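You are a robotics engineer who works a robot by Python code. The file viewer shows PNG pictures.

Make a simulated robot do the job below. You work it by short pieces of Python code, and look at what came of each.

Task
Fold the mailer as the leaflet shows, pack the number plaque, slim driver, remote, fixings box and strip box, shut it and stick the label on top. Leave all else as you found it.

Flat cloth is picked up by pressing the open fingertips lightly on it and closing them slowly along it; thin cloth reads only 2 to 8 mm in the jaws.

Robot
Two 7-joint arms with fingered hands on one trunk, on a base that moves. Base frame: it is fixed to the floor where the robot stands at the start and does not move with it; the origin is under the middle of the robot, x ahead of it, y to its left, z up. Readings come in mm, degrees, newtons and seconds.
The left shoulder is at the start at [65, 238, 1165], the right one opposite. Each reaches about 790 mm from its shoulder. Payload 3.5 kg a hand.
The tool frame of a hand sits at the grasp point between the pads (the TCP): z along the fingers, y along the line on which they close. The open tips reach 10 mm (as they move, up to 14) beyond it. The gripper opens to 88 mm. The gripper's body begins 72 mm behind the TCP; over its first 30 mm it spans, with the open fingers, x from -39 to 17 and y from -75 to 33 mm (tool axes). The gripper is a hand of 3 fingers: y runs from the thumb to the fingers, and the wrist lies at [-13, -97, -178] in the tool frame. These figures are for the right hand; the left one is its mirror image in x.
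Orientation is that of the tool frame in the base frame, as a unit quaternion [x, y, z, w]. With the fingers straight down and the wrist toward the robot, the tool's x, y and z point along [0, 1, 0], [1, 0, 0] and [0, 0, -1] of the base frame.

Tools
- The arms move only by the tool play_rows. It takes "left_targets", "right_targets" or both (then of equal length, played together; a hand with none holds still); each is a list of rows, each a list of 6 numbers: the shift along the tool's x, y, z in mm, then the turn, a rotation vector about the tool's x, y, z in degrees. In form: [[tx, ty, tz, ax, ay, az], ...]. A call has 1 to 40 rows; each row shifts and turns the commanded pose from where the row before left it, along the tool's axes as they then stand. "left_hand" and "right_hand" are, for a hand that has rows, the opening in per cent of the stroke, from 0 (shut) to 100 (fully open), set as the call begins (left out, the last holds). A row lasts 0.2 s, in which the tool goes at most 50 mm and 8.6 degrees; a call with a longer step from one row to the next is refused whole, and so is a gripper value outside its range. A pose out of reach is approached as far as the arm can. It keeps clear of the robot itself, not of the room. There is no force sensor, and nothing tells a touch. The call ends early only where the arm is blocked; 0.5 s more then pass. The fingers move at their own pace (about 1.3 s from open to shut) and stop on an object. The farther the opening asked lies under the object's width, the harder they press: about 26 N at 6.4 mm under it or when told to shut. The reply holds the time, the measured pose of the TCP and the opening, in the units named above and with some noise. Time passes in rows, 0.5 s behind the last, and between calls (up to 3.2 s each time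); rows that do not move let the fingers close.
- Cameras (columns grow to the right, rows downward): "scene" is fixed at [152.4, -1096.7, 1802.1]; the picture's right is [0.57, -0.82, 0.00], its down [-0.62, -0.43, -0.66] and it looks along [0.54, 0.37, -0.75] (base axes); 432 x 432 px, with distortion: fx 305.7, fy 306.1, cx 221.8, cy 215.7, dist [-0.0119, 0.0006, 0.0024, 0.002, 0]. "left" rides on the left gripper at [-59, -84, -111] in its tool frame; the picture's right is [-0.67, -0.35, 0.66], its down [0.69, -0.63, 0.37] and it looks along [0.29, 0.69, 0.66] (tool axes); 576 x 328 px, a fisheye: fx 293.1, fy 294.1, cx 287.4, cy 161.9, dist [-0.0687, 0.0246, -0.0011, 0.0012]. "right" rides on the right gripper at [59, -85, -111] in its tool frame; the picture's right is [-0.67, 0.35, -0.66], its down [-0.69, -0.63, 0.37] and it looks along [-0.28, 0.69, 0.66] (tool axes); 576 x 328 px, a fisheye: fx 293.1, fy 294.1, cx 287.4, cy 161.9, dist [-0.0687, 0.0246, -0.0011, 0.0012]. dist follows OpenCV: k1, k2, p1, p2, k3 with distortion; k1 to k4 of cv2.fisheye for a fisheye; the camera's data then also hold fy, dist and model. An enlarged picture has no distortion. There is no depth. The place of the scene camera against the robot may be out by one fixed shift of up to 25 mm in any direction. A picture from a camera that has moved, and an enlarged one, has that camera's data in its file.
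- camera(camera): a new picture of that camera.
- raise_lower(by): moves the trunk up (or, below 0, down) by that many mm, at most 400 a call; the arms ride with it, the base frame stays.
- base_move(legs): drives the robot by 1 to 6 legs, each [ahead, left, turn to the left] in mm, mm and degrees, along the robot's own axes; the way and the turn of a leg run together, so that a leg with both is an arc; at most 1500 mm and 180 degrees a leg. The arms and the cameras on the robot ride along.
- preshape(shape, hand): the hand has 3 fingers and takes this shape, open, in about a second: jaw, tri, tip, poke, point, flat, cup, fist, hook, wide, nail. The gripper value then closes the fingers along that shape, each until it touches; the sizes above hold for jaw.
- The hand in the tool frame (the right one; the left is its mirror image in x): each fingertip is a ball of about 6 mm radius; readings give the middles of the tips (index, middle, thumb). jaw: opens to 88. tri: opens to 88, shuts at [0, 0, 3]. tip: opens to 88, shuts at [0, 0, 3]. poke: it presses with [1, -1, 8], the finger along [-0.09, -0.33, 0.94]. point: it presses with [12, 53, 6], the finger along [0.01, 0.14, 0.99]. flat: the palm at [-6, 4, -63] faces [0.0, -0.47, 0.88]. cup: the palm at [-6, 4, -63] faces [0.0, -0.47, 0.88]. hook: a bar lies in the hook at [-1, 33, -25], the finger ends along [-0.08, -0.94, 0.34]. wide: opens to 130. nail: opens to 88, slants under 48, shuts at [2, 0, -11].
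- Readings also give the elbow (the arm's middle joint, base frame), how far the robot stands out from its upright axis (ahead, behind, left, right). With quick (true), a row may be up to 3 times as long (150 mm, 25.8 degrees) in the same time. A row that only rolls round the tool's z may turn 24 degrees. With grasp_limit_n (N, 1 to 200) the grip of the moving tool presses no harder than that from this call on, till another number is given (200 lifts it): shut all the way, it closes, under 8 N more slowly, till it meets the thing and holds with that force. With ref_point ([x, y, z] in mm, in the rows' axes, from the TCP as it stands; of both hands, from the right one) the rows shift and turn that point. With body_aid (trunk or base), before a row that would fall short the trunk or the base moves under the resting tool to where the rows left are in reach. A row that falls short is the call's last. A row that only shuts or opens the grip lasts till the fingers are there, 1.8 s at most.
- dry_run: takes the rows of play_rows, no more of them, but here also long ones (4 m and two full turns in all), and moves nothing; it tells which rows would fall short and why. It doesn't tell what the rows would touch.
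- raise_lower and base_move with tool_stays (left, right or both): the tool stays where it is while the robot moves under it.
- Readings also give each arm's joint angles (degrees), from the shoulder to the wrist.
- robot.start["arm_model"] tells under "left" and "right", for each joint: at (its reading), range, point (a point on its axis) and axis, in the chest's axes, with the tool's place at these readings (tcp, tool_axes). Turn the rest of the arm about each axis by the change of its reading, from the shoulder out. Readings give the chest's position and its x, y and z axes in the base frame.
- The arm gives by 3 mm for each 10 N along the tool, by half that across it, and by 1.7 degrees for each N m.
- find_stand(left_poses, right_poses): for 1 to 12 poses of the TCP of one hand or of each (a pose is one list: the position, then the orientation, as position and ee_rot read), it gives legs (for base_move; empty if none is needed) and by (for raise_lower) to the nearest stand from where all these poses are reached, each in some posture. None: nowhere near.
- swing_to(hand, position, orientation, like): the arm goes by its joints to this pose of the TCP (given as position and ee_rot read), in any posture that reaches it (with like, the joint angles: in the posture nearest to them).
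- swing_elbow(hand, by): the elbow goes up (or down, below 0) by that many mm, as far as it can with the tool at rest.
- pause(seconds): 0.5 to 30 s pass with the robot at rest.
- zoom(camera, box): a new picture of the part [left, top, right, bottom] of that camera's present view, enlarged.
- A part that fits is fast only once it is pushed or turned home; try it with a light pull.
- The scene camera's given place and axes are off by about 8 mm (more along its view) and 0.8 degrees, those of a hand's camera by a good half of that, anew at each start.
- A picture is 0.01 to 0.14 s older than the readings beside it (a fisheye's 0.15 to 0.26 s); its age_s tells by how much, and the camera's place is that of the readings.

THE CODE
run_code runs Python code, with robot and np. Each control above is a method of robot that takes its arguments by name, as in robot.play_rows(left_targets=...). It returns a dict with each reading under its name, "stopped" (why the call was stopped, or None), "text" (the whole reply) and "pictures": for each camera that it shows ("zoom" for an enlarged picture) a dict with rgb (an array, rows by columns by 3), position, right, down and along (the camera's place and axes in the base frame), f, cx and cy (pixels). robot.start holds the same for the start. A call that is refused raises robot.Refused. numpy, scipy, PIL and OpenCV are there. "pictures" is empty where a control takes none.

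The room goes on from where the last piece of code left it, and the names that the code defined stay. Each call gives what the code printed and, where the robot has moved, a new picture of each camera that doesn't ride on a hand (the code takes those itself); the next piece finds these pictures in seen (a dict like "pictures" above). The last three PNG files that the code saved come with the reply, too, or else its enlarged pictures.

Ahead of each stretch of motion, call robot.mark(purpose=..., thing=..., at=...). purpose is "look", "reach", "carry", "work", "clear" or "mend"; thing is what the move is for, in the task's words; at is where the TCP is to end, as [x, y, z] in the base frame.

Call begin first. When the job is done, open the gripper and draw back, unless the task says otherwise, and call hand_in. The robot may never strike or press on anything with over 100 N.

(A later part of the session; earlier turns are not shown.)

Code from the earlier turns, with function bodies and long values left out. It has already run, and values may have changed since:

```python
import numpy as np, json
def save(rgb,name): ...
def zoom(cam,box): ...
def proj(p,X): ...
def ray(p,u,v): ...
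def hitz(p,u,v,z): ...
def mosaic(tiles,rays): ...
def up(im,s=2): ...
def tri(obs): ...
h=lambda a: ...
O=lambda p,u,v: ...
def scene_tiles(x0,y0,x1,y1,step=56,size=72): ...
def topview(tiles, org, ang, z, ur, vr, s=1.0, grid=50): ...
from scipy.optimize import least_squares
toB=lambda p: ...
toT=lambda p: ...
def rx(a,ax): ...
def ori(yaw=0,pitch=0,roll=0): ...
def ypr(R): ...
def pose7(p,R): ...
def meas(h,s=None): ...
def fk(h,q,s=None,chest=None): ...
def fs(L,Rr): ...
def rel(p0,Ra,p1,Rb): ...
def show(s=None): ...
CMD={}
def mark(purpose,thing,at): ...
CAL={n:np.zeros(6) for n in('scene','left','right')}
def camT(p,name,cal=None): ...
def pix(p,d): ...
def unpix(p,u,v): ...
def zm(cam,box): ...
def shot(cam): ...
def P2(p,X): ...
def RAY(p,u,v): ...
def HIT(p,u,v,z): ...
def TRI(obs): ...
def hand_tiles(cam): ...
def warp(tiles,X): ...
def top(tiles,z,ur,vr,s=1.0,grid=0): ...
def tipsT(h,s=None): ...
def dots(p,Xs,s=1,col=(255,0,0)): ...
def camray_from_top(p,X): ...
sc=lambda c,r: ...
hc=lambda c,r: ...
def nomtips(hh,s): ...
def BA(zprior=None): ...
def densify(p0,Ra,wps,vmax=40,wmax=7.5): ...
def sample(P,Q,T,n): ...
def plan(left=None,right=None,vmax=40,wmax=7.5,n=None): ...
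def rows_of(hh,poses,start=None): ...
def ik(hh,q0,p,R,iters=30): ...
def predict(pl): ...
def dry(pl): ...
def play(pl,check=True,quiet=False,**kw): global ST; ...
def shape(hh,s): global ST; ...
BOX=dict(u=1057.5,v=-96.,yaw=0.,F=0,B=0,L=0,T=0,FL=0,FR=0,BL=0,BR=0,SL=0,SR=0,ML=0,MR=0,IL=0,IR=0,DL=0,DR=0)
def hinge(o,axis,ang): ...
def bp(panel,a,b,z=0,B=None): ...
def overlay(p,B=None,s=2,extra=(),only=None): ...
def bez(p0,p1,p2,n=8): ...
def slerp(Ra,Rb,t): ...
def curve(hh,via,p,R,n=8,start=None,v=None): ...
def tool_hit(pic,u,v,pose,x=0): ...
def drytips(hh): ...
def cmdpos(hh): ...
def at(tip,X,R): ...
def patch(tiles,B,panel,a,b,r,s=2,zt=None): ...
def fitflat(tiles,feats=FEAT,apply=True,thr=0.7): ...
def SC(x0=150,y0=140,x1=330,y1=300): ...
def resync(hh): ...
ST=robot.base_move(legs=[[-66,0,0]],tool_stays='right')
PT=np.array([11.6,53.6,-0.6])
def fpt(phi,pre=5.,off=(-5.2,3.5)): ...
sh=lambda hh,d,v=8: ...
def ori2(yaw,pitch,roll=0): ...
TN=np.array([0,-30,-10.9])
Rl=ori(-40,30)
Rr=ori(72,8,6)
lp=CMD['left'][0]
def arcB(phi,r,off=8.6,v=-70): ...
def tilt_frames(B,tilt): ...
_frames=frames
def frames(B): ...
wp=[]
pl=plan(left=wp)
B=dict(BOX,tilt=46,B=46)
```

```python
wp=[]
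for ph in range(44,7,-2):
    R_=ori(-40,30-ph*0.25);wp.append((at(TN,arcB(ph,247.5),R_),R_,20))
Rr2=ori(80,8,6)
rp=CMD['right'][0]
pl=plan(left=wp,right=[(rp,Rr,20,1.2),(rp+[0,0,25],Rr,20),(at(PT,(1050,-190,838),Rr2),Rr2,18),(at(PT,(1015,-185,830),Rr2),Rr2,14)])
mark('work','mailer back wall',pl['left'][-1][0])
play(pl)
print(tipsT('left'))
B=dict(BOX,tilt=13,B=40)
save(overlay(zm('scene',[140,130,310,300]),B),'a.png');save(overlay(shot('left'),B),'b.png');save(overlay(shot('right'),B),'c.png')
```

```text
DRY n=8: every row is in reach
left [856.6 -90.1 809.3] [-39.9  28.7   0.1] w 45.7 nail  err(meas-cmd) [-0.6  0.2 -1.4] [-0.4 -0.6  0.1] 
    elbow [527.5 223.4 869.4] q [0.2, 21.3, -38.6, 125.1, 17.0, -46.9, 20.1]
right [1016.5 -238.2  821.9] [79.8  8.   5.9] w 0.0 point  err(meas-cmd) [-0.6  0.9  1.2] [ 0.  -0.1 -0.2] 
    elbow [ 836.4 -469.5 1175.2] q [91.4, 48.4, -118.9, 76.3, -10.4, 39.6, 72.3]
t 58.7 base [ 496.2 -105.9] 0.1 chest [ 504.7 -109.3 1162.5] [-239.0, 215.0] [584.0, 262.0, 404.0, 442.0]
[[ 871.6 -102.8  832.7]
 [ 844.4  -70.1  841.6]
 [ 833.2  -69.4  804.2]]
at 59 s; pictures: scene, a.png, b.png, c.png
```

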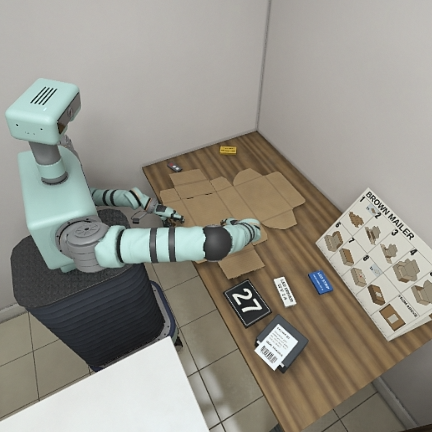

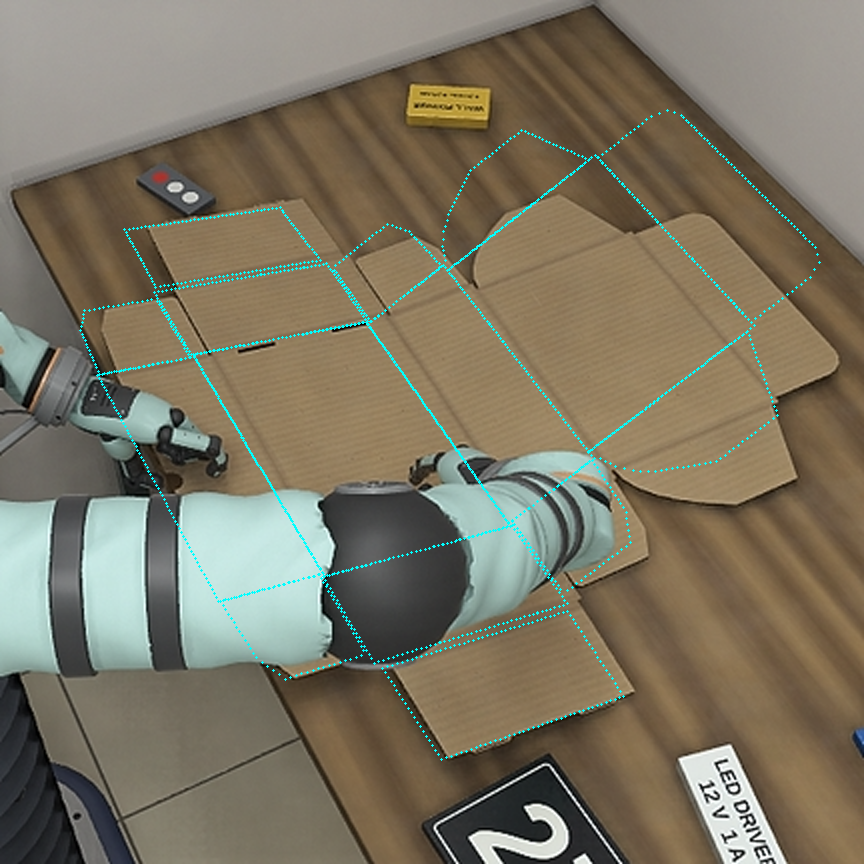

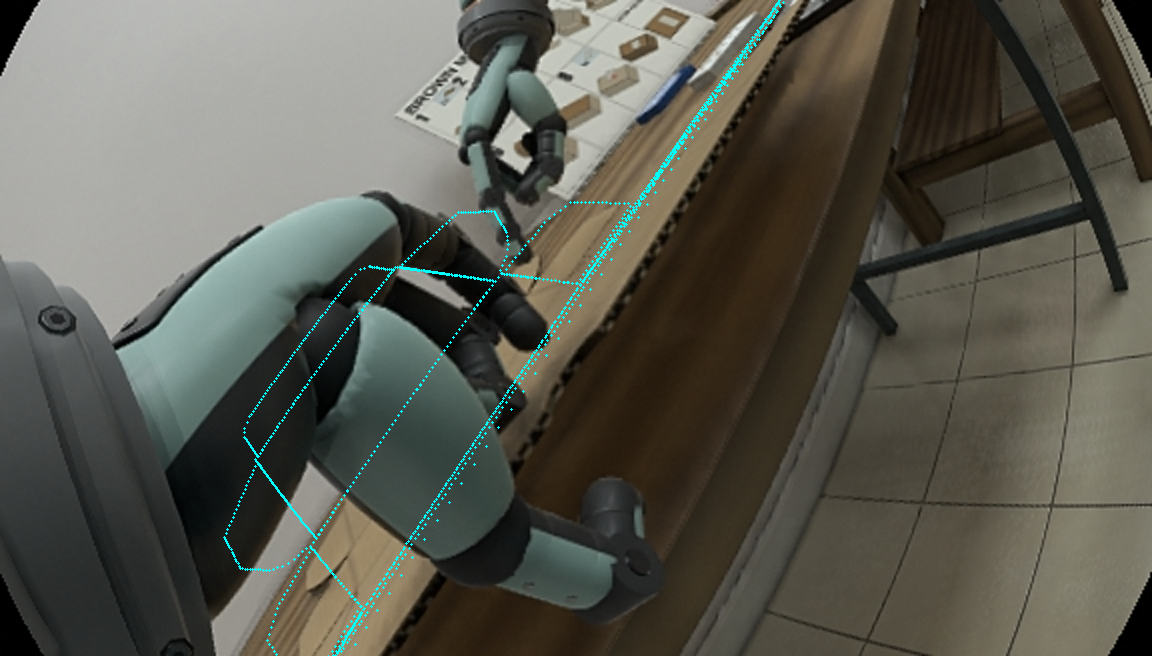

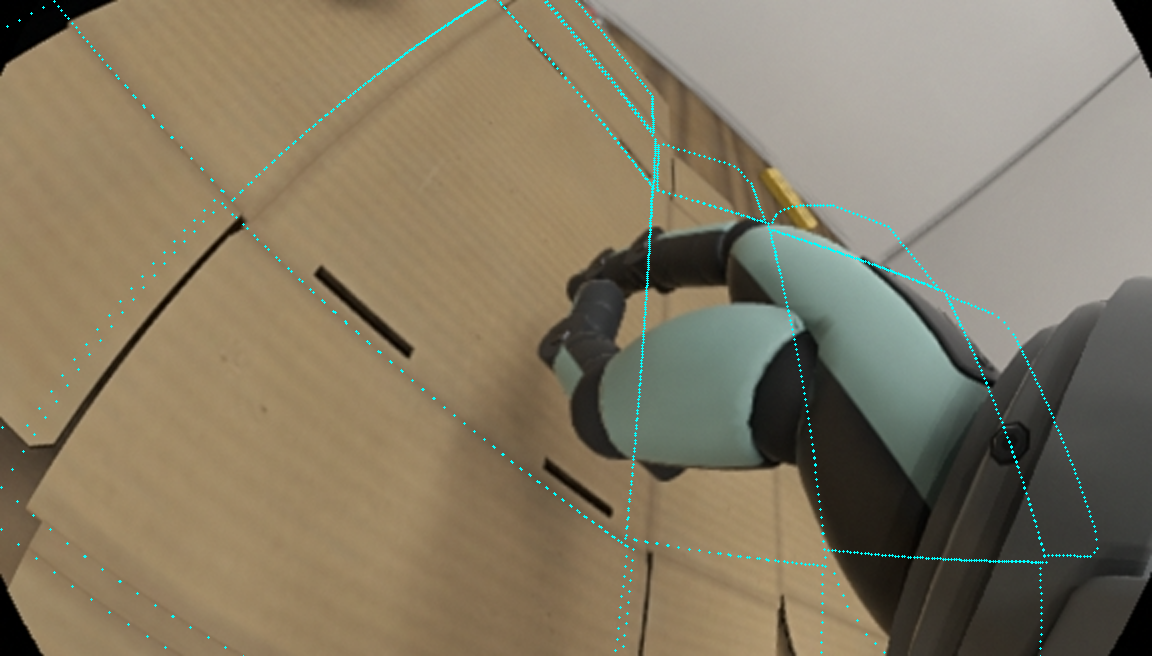

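```python
def fitbox(obs,free,B=None,apply=False,prior=None):
    B=dict(B or BOX);B.setdefault('tilt',0)
    def f(x):
        B.update(zip(free,x));F=frames(B);r=[]
        for p,u,v,k,a,b in obs:
            c,d=RAY(p,u,v);X=(F[k]@[a,b,0,1])[:3];r+=list(np.cross(X-c,d))
        for k,(m,s) in (prior or {}).items(): r.append((B[k]-m)/s)
        return np.array(r)
    s=least_squares(f,[B[k] for k in free],loss='soft_l1',f_scale=2);f(s.x)
    print({k:round(float(B[k]),1) for k in free},'res',np.linalg.norm(s.fun[:3*len(obs)].reshape(-1,3),axis=1).round(1))
    if apply: BOX.update(B)
    return B
def OB(p,l,s=2): return [(p,(u+.5)/s-.5,(v+.5)/s-.5,k,a,b) for u,v,k,a,b in l]
pz=zm('scene',[140,130,310,300])
obs=OB(pz,[(302,200,'IL',81,314.5),(150,227,'IL',-81,314.5),(633,692,'IR',81,-314.5),(444,758,'IR',-81,-314.5),(559,195,'DL',310.5,201),(796,479,'DR',310.5,-201),(736,504,'DR',250,-201),(777,399,'L',345,-122.5),(638,233,'L',345,122.5),(105,310,'FL',-157,212.5),(256,347,'base',-46,127),(349,327,'base',46,127),(410,240,'BL',157,212.5),(648,555,'BR',157,-212.5)])
B=fitbox(obs,['u','v','yaw','tilt','B','L','F'],dict(BOX,tilt=11,B=15))
save(overlay(pz,B),'a.png');save(overlay(shot('left'),B),'b.png');save(overlay(shot('right'),B),'c.png')
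```

```text
{'u': 1009.5, 'v': -93.8, 'yaw': -1.6, 'tilt': 9.5, 'B': 12.2, 'L': -0.7, 'F': 0.2} res [0.9 2.3 0.6 1.2 1.1 1.  0.4 1.7 6.8 0.2 0.7 0.7 6.5 1.6]
at 59 s; pictures: a.png, b.png, c.png
```

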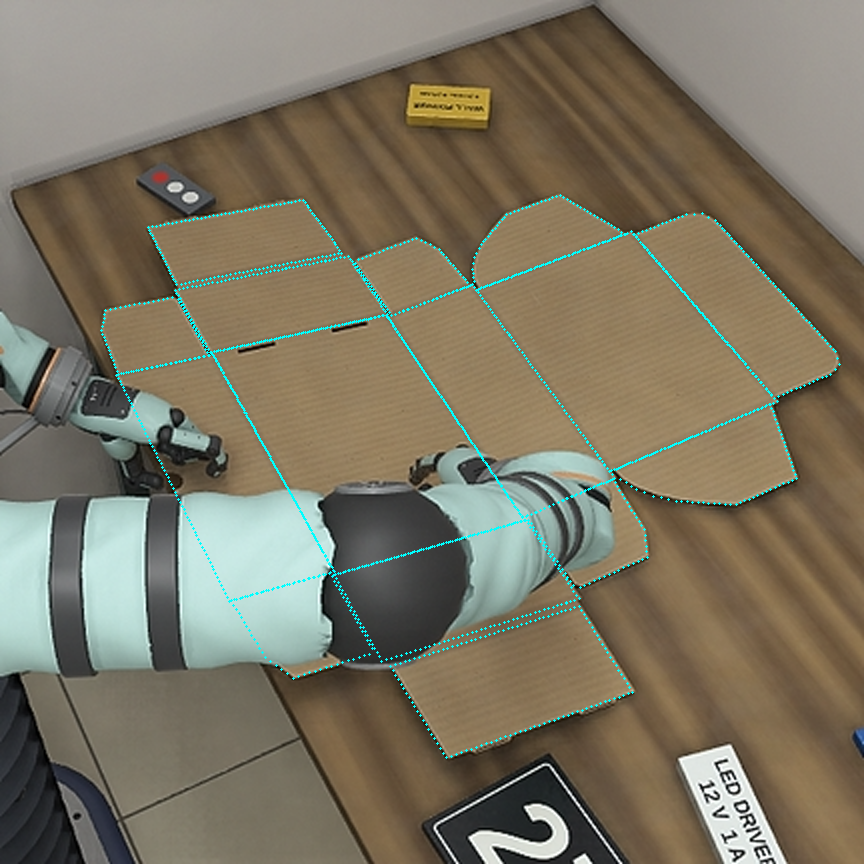

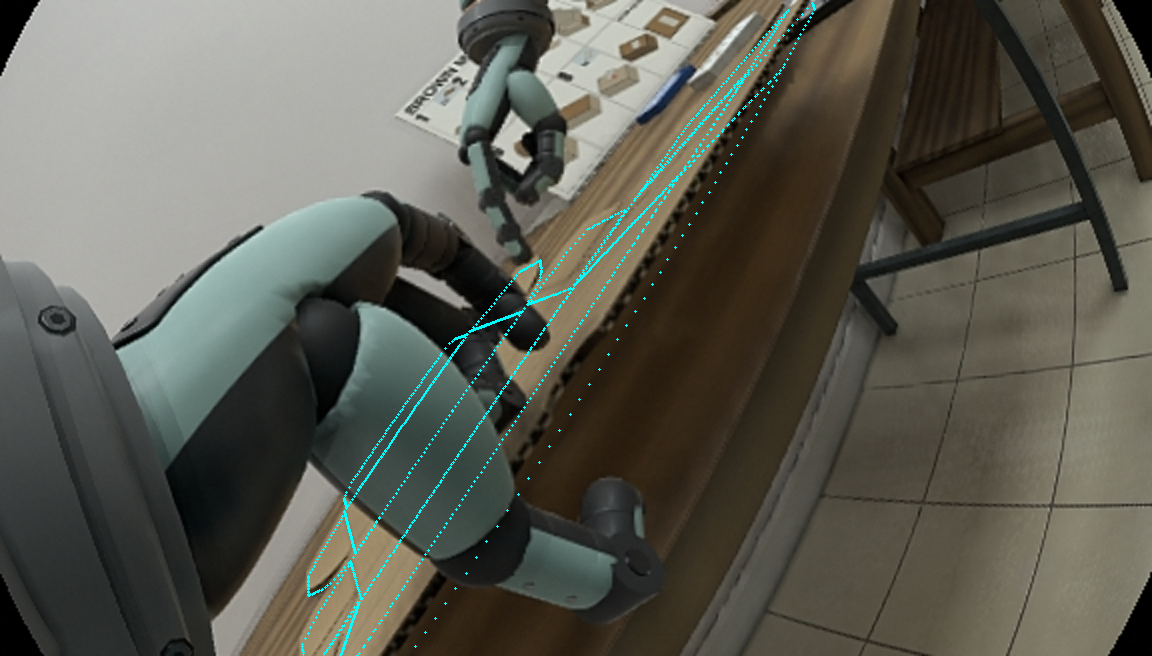

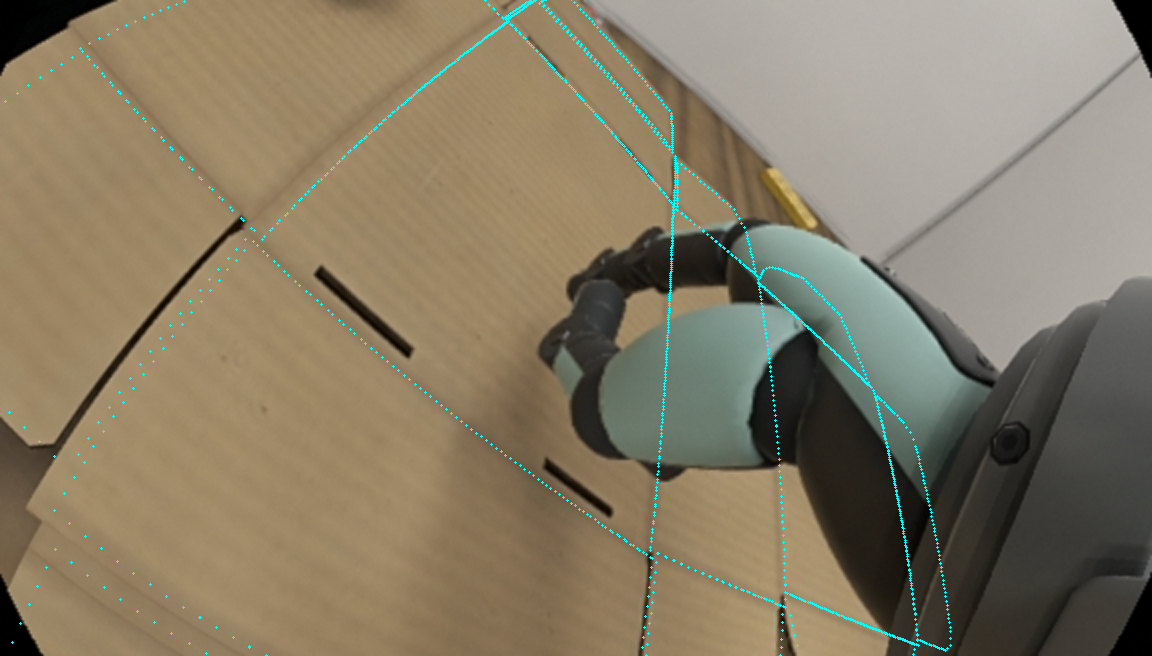

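```python
BOX.update(B);BOX['u']=1008.5
Rl=CMD['left'][1]
pl=plan(left=[(at(TN,(849.5,-69,804),Rl),Rl,10,2),(at(TN,(849.5,-69,804),Rl),Rl,10,2)],right=[(at(PT,(1015,-185,800),Rr2),Rr2,14),(at(PT,(1015,-185,783),Rr2),Rr2,8)])
mark('work','mailer front wall',pl['right'][-1][0])
play(pl)
print(tipsT('left'),tipsT('right'))
B=dict(BOX,tilt=0,B=10,F=25)
pz=zm('scene',[140,130,310,300]);cl=shot('left');cr=shot('right')
save(overlay(pz,B),'a.png');save(overlay(cl,B),'b.png');save(overlay(cr,B),'c.png')
```

```text
DRY n=5: every row is in reach
left [874.6 -90.8 807.1] [-39.9  28.7   0.2] w 47.5 nail  err(meas-cmd) [ 0.9 -1.5 -1.4] [-0.3 -0.6  0.2] 
    elbow [543.9 222.6 871.4] q [3.2, 21.4, -37.8, 122.3, 18.8, -46.0, 20.1]
right [1017.1 -238.6  778. ] [79.8  9.   6. ] w 0.0 point  err(meas-cmd) [-0.   0.4  4.3] [ 1.  -0.1 -0.2] 
    elbow [ 839.9 -464.3 1133.5] q [84.2, 44.3, -116.1, 68.4, -10.4, 41.9, 67.6]
t 60.3 base [ 496.2 -105.9] 0.1 chest [ 502.7 -109.8 1161.9] [-239.0, 215.0] [588.0, 262.0, 404.0, 433.0]
[[ 889.6 -103.5  830.5]
 [ 862.3  -70.8  839.4]
 [ 851.3  -70.2  802. ]] [[1015.5 -181.1  790.5]
 [1026.9 -254.4  823.4]
 [1009.2 -215.1  806.2]]
at 60 s; pictures: scene, a.png, b.png, c.png
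```

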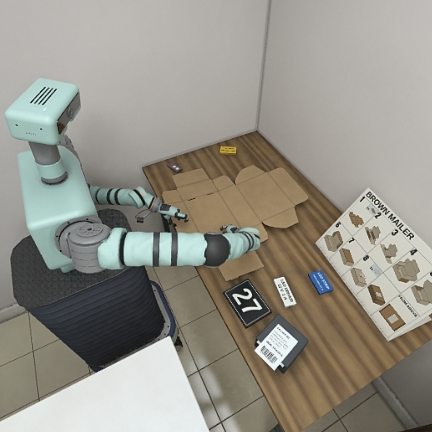

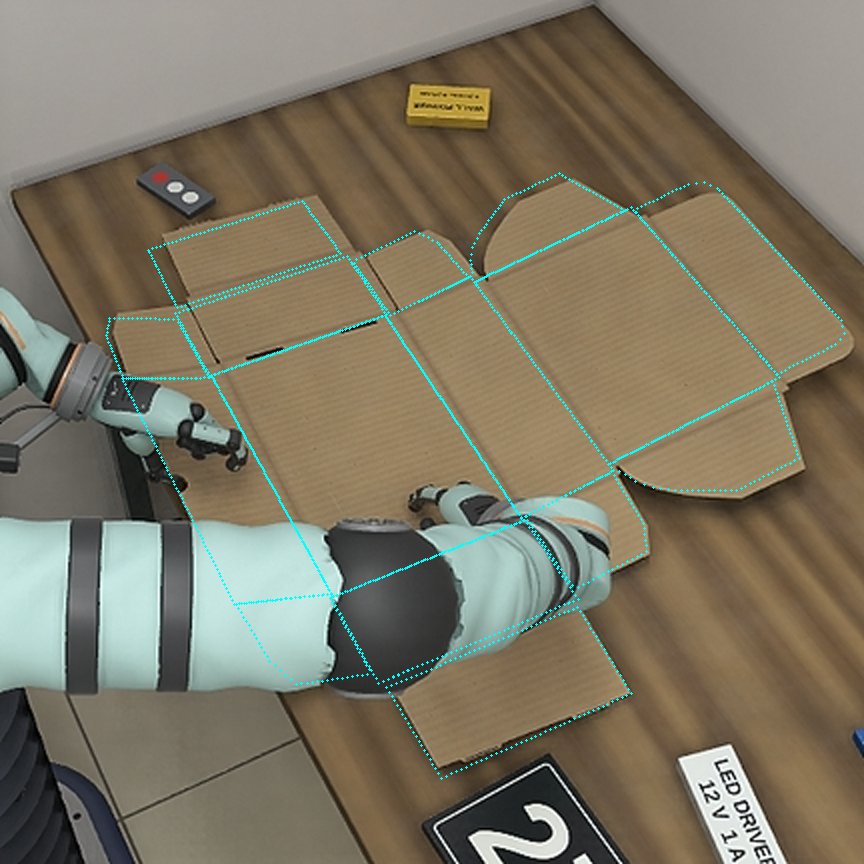

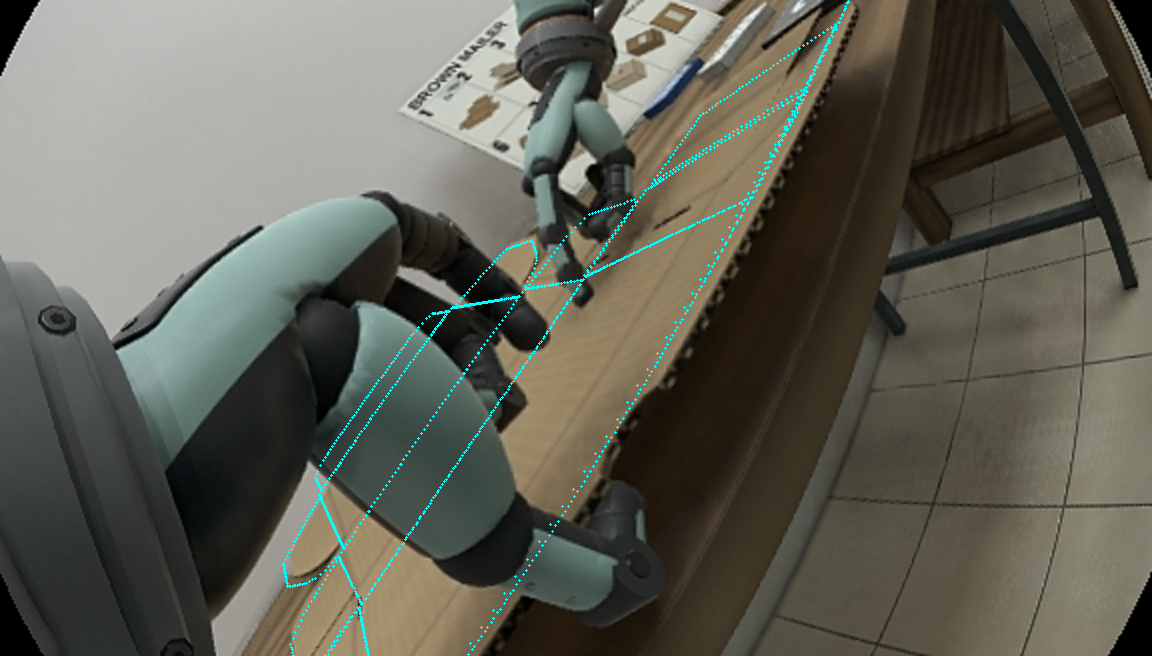

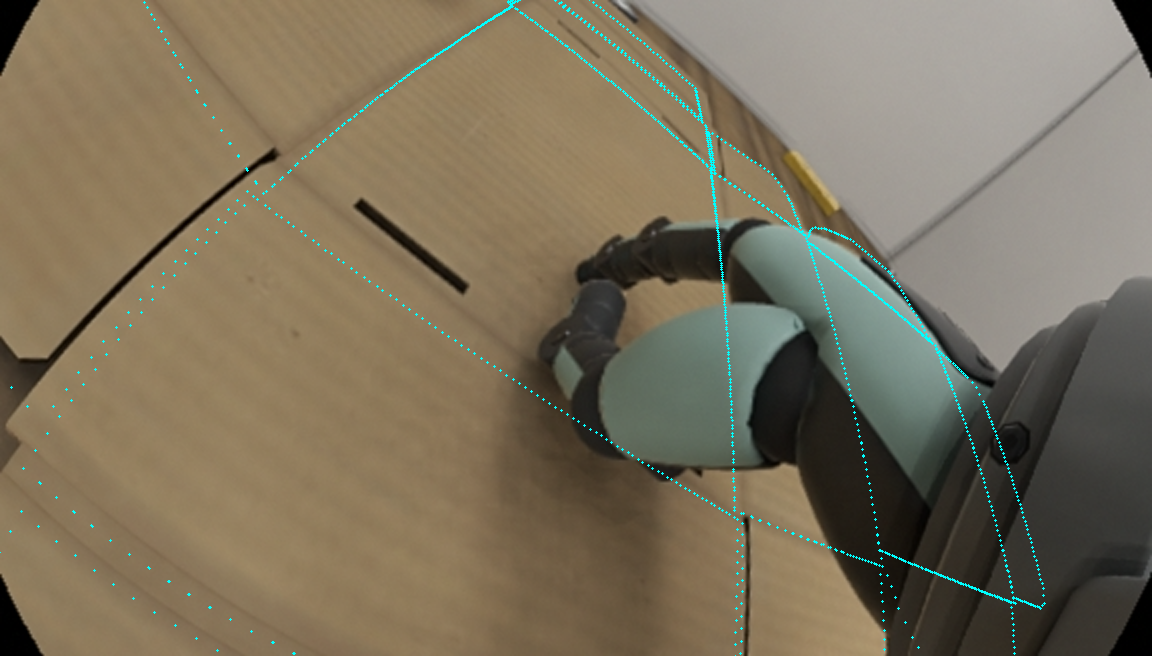

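```python
def frames(B):
    F=_frames(B);M0=F['base']
    M=hinge([86.5,0,0],[0,1,0],B.get('tilt',0))@hinge([0,0,0],[1,0,0],B.get('rl',0));M[2,3]+=B.get('dz',0)
    M=M0@M@np.linalg.inv(M0)
    return {k:M@v for k,v in F.items()}
BOX.update(rl=0,dz=0)
obs=OB(pz,[(316,195,'IL',81,314.5),(163,234,'IL',-81,314.5),(630,693,'IR',81,-314.5),(437,766,'IR',-81,-314.5),(567,178,'DL',310.5,201),(804,466,'DR',310.5,-201),(742,498,'DR',250,-201),(787,388,'L',345,-122.5),(116,318,'FL',-157,212.5),(264,354,'base',-46,127),(359,326,'base',46,127),(427,230,'BL',157,212.5),(650,554,'BR',157,-212.5)])
obs+=OB(cr,[(412,246,'base',-46,-127),(276,154,'base',-88,-131),(8,426,'SR',-88,-221.5),(45,360,'FR',-90,-208.5),(578,38,'base',-46,127)])
B=fitbox(obs,['u','v','yaw','tilt','rl','dz','B','L','F','SR'],dict(BOX,tilt=3,B=12,F=10))
save(overlay(cl,B),'b.png')
```

```text
{'u': 1013.3, 'v': -95.1, 'yaw': -3.2, 'tilt': 3.0, 'rl': -0.0, 'dz': 4.3, 'B': 11.5, 'L': -1.0, 'F': 6.0, 'SR': 1.2} res [0.7 3.4 0.5 0.9 6.2 1.5 0.7 1.3 1.2 0.7 2.  0.4 0.8 1.  1.3 0.4 0.5 2. ]
at 60 s; pictures: b.png
```

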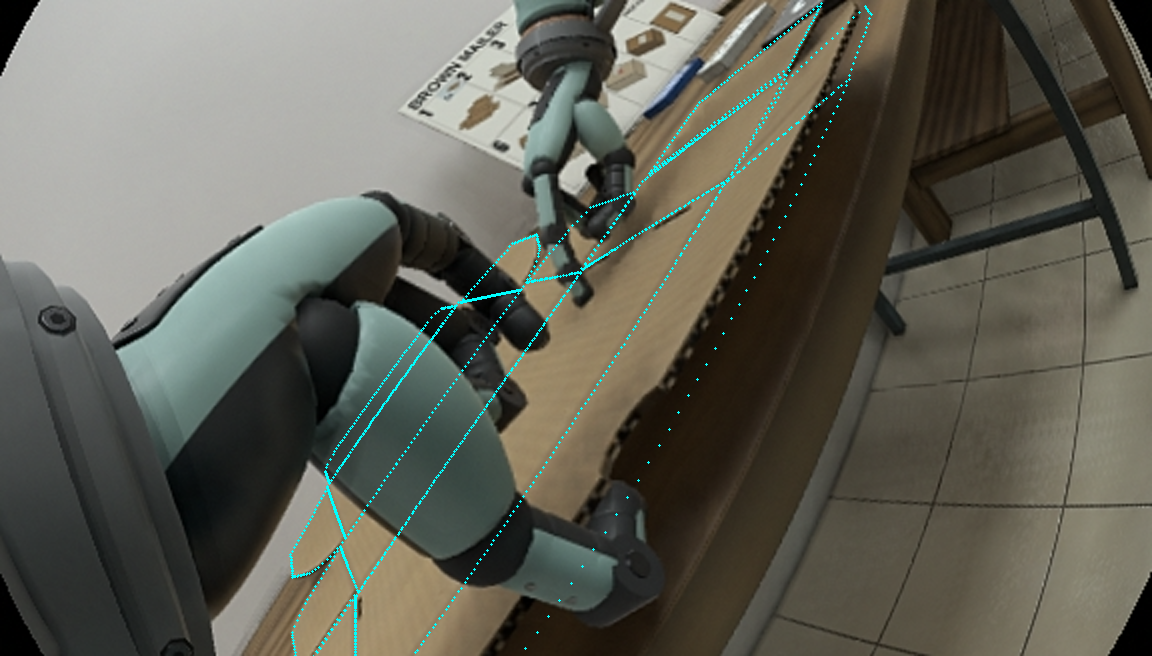

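```python
BOX.update(u=1013,v=-95,yaw=-3,tilt=0,rl=0,dz=0,B=10,L=-1,F=20)
def arcF(phi,r,b,off=8.6): return bp('F',-86.5-r,b,-off,dict(BOX,F=phi))
print(arcF(22,79,26))
Rr3=ori(80,2,4)
wp=[(CMD['left'][0],CMD['left'][1],10,2.5)]
for ph in range(26,52,4):
    R_=ori(-40+(ph-22)*0.3,28-(ph-22)*0.3);wp.append((at(TN,arcF(ph,77.5,26),R_),R_,10))
pl=plan(left=wp,right=[(at(PT,(1015,-184,778.5),Rr3),Rr3,3,2.5),(at(PT,(1015,-184,778.5),Rr3),Rr3,3,4)])
mark('work','mailer front wall',pl['left'][-1][0])
play(pl)
print(tipsT('left'),tipsT('right'))
B=dict(BOX,F=50)
pz=zm('scene',[140,130,310,300]);cl=shot('left');cr=shot('right')
save(overlay(pz,B),'a.png');save(overlay(cl,B),'b.png');save(overlay(cr,B),'c.png')
```

```text
[851.6 -60.5 801.9]
DRY n=7: every row is in reach
left [898.1 -77.7 833.4] [-31.3  20.3  -0.4] w 44.9 nail  err(meas-cmd) [-0.8  0.6 -0.5] [-0.7 -0.4  0.1] 
    elbow [568.3 184.5 858.7] q [7.5, 13.2, -32.6, 124.9, 23.1, -71.3, 29.7]
right [1018.3 -236.5  781.4] [79.9  3.3  4.1] w 0.0 point  err(meas-cmd) [1.3 2.2 6.2] [ 1.3 -0.2 -0.1] 
    elbow [ 844.8 -454.3 1155.8] q [89.4, 43.1, -121.1, 72.1, -11.2, 35.7, 74.3]
t 62.2 base [ 496.2 -105.9] 0.1 chest [ 502.6 -108.7 1161.9] [-239.0, 215.0] [582.0, 262.0, 360.0, 421.0]
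[[917.6 -89.6 853.7]
 [887.4 -61.9 868.5]
 [871.5 -61.1 834.2]] [[1017.6 -179.4  785.9]
 [1027.3 -247.5  828.3]
 [1010.1 -210.2  806.9]]
at 62 s; pictures: scene, a.png, b.png, c.png
```

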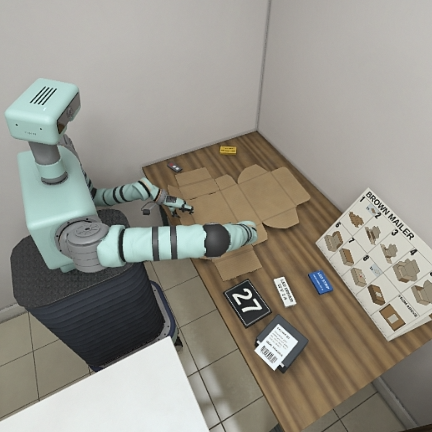

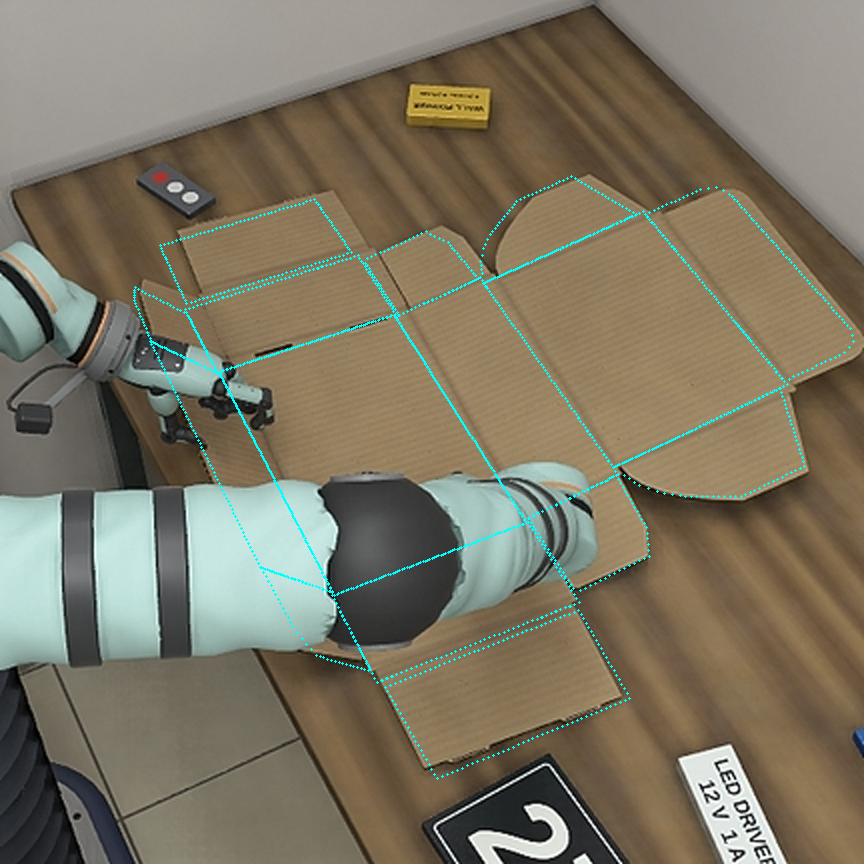

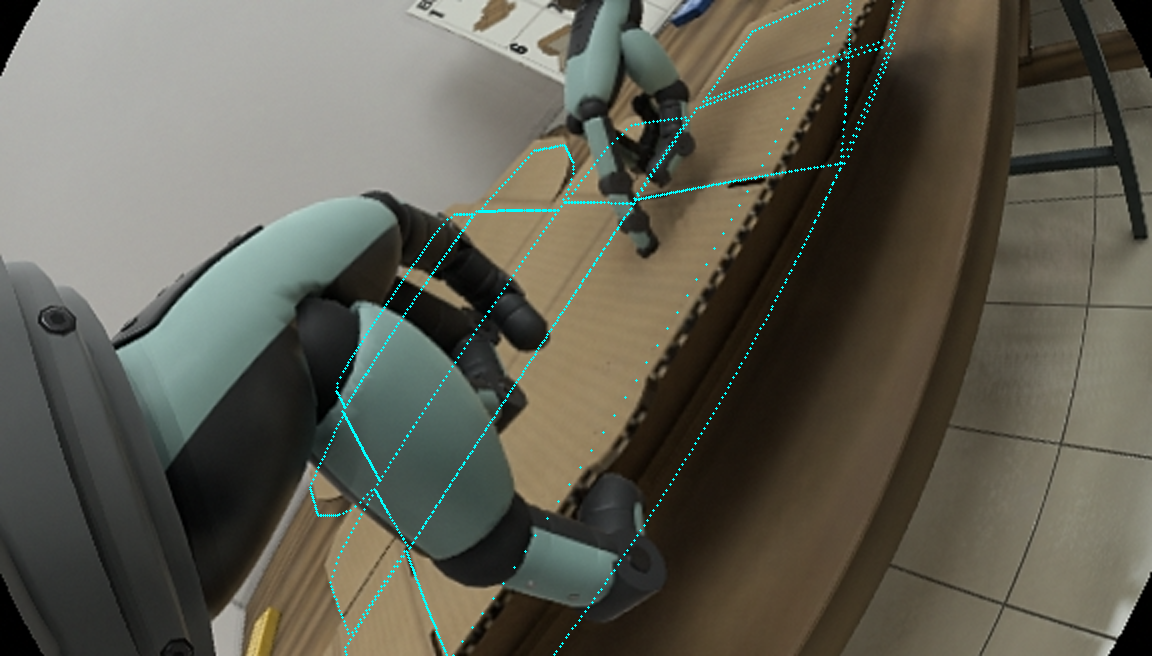

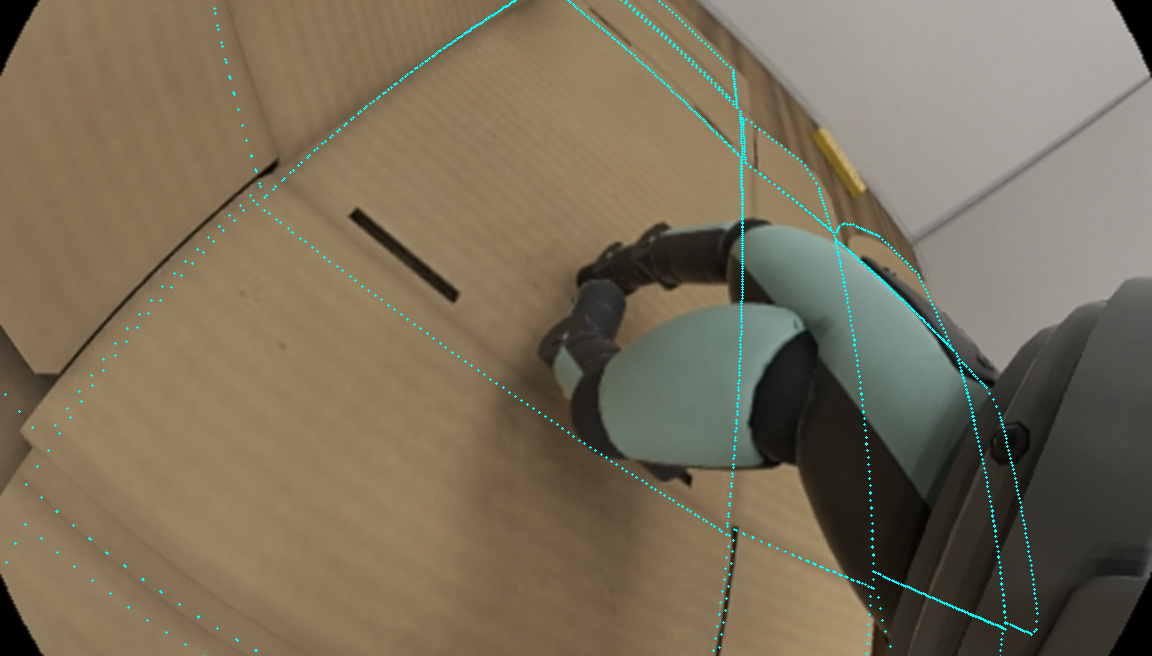

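```python
obs=OB(pz,[(333,190,'IL',81,314.5),(177,231,'IL',-81,314.5),(626,696,'IR',81,-314.5),(426,767,'IR',-81,-314.5),(590,176,'DL',310.5,201),(808,469,'DR',310.5,-201),(744,500,'DR',250,-201),(795,390,'L',345,-122.5),(143,280,'FL',-157,212.5),(273,350,'base',-46,127),(368,322,'base',46,127),(442,226,'BL',157,212.5),(649,556,'BR',157,-212.5)])
obs+=OB(cr,[(404,255,'base',-46,-127),(277,164,'base',-88,-131),(21,430,'SR',-88,-221.5),(33,373,'FR',-94,-212.5),(612,28,'base',-46,127),(735,527,'base',88,-131)])
obs+=OB(cl,[(640,415,'F',-174.5,-10.5),(603,468,'F',-174.5,10.5)][:0])
B=fitbox(obs,['u','v','yaw','tilt','rl','dz','B','L','F','SR'],dict(BOX,tilt=2,rl=1,dz=1,B=12,F=45,SR=1))
save(overlay(cl,B),'b.png');save(overlay(pz,B),'a.png')
M=frames(B)['F'];print(np.linalg.inv(M)@np.r_[tipsT('left')[2],1],np.linalg.inv(frames(B)['base'])@np.r_[tipsT('right')[0],1])
```

```text
{'u': 1019.3, 'v': -92.7, 'yaw': -5.5, 'tilt': 0.6, 'rl': -0.1, 'dz': 4.7, 'B': 11.3, 'L': -2.1, 'F': 42.2, 'SR': 1.5} res [1.1 0.7 2.6 1.4 0.9 2.5 0.2 1.2 2.  0.9 2.1 0.5 0.5 1.8 1.4 0.4 0.5 0.7 2.2]
[-165.5   17.2   -8.3    1. ] [  6.5 -86.5   0.    1. ]
at 62 s; pictures: b.png, a.png
```

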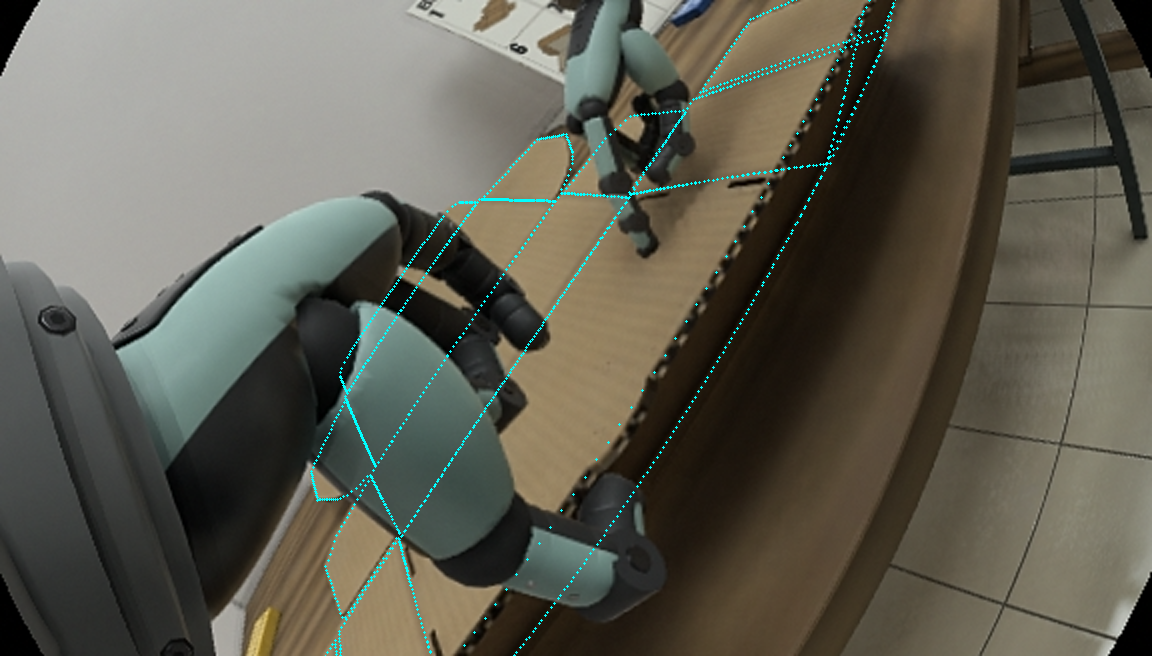

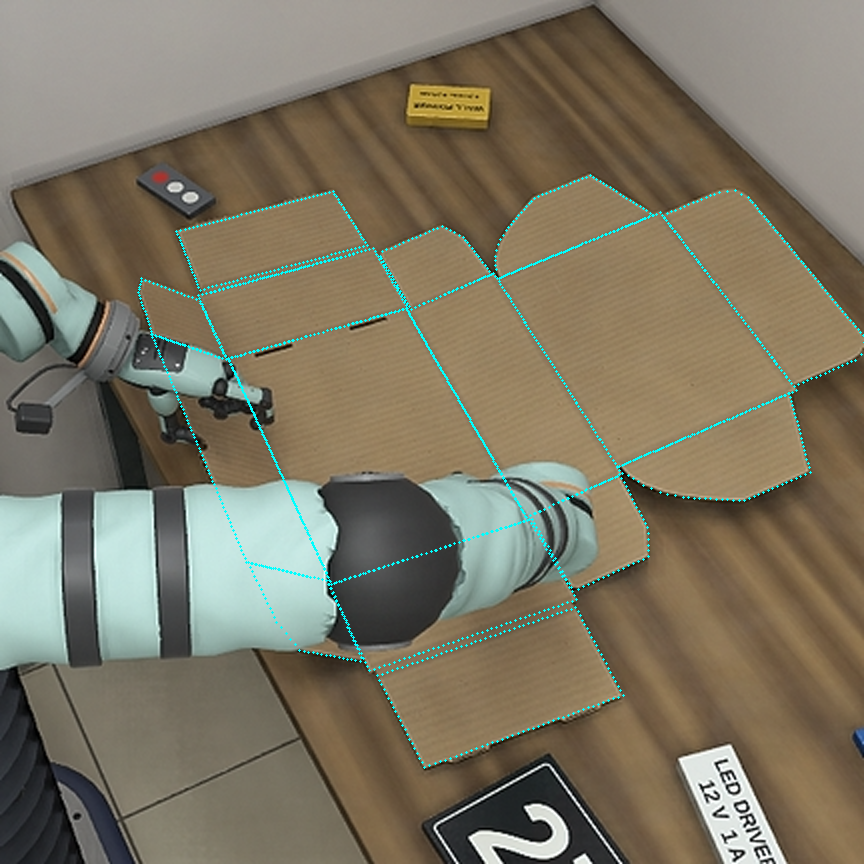

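```python
cal,XP=BA((781.9,0.4));CAL.update(cal);print(XP['sRB'],XP['sLF'],XP['corner'])
ZT=779.0
def fitbox(obs,free,B=None,apply=False,prior=None):
    B=dict(B or BOX)
    def f(x):
        B.update(zip(free,x));F=frames(B);r=[]
        for p,u,v,k,a,b in obs:
            c,d=RAY(p,u,v);s=np.sign((np.linalg.inv(F[k])@np.r_[c,1])[2]);X=(F[k]@[a,b,1.2*s,1])[:3];r+=list(np.cross(X-c,d))
        for k,(m,s) in (prior or {}).items(): r.append((B[k]-m)/s)
        return np.array(r)
    s=least_squares(f,[B[k]+0.01 for k in free],loss='soft_l1',f_scale=2);f(s.x)
    print({k:round(float(B[k]),1) for k in free},'res',np.linalg.norm(s.fun[:3*len(obs)].reshape(-1,3),axis=1).round(1))
    if apply: BOX.update(B)
    return B
B=fitbox(obs,['u','v','yaw','tilt','B','L','F'],dict(BOX,tilt=1,B=12,F=45),apply=True)
def inbox(panel,X,B=None): return (np.linalg.inv(frames(B or BOX)[panel])@np.r_[X,1])[:3]
hp=inbox('base',tipsT('right')[0]);hw=tipsT('right')[0];tb=inbox('F',tipsT('left')[2]);print(hp,tb)
def posed(yaw,**k):
    c=hw[:2]-rx(yaw,'z')[:2,:2]@hp[:2];return dict(BOX,u=c[0],v=c[1],yaw=yaw,tilt=0,**k)
wp=[];F0=BOX['F']+2
for t in np.linspace(0,1,13)[1:]:
    ph=F0+(100-F0)*t;R_=ori(-31+16*t,20-12*t)
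    wp.append((at(TN,bp('F',-86.5-(78-6*t),tb[1]-6*t,-8.6,posed(BOX['yaw']*(1-t),F=ph)),R_),R_,11))
pl=plan(left=wp)
mark('work','mailer front wall',pl['left'][-1][0])
play(pl)
print(tipsT('left'),tipsT('right'))
B=posed(0,F=100)
pz=zm('scene',[140,130,310,300]);cl=shot('left');cr=shot('right')
save(overlay(pz,B),'a.png');save(overlay(cl,B),'b.png');save(overlay(cr,B),'c.png')
```

```text
rms 0.36893794262448226 z 782.1908957090839 +- 0.4854431211088935
scene [-11.31, -15.38, 7.65, -1.0, 0.4, 0.23]
left [-0.84, 1.48, 4.11, -0.29, -0.1, 0.52]
right [3.84, -3.77, -0.96, 0.2, -0.43, 0.06]
[1104.4 -222.4  782.2] [1012.4   31.6  782.2] [847.1 368.9 779. ]
{'u': 1020.4, 'v': -91.7, 'yaw': -5.5, 'tilt': 1.5, 'B': 13.1, 'L': -2.7, 'F': 39.6} res [1.8 1.1 3.9 1.6 1.3 2.  0.9 0.4 1.7 0.4 2.4 0.9 1.3 2.7 2.4 2.1 2.1 1.5 1.4]
[  5.4 -87.5   3.3] [-167.5   16.3   -5.5]
DRY n=7: every row is in reach
left [958.  -88.6 846.7] [-14.9   8.6  -0.7] w 45.9 nail  err(meas-cmd) [-1.8  1.1  0.4] [-0.8 -0.4  0. ] 
    elbow [654.9 129.  875.4] q [24.1, 4.3, -31.1, 112.8, 24.5, -98.5, 54.9]
right [1017.7 -235.8  783.4] [79.7  3.4  4. ] w 80.5 point  err(meas-cmd) [0.7 2.9 8.2] [ 1.3 -0.3 -0.3] 
    elbow [ 844.8 -454.3 1155.8] q [89.4, 43.1, -121.0, 72.0, -11.2, 35.6, 74.4]
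t 64.1 base [ 496.2 -105.9] 0.1 chest [ 502.3 -108.5 1161.8] [-239.0, 215.0] [582.0, 262.0, 308.0, 420.0]
[[983.7 -95.4 861.9]
 [950.7 -78.3 884.6]
 [929.  -81.1 852.9]] [[1016.6 -182.9  786.8]
 [1026.6 -246.8  830.3]
 [1009.6 -209.5  808.9]]
at 64 s; pictures: scene, a.png, b.png, c.png
```

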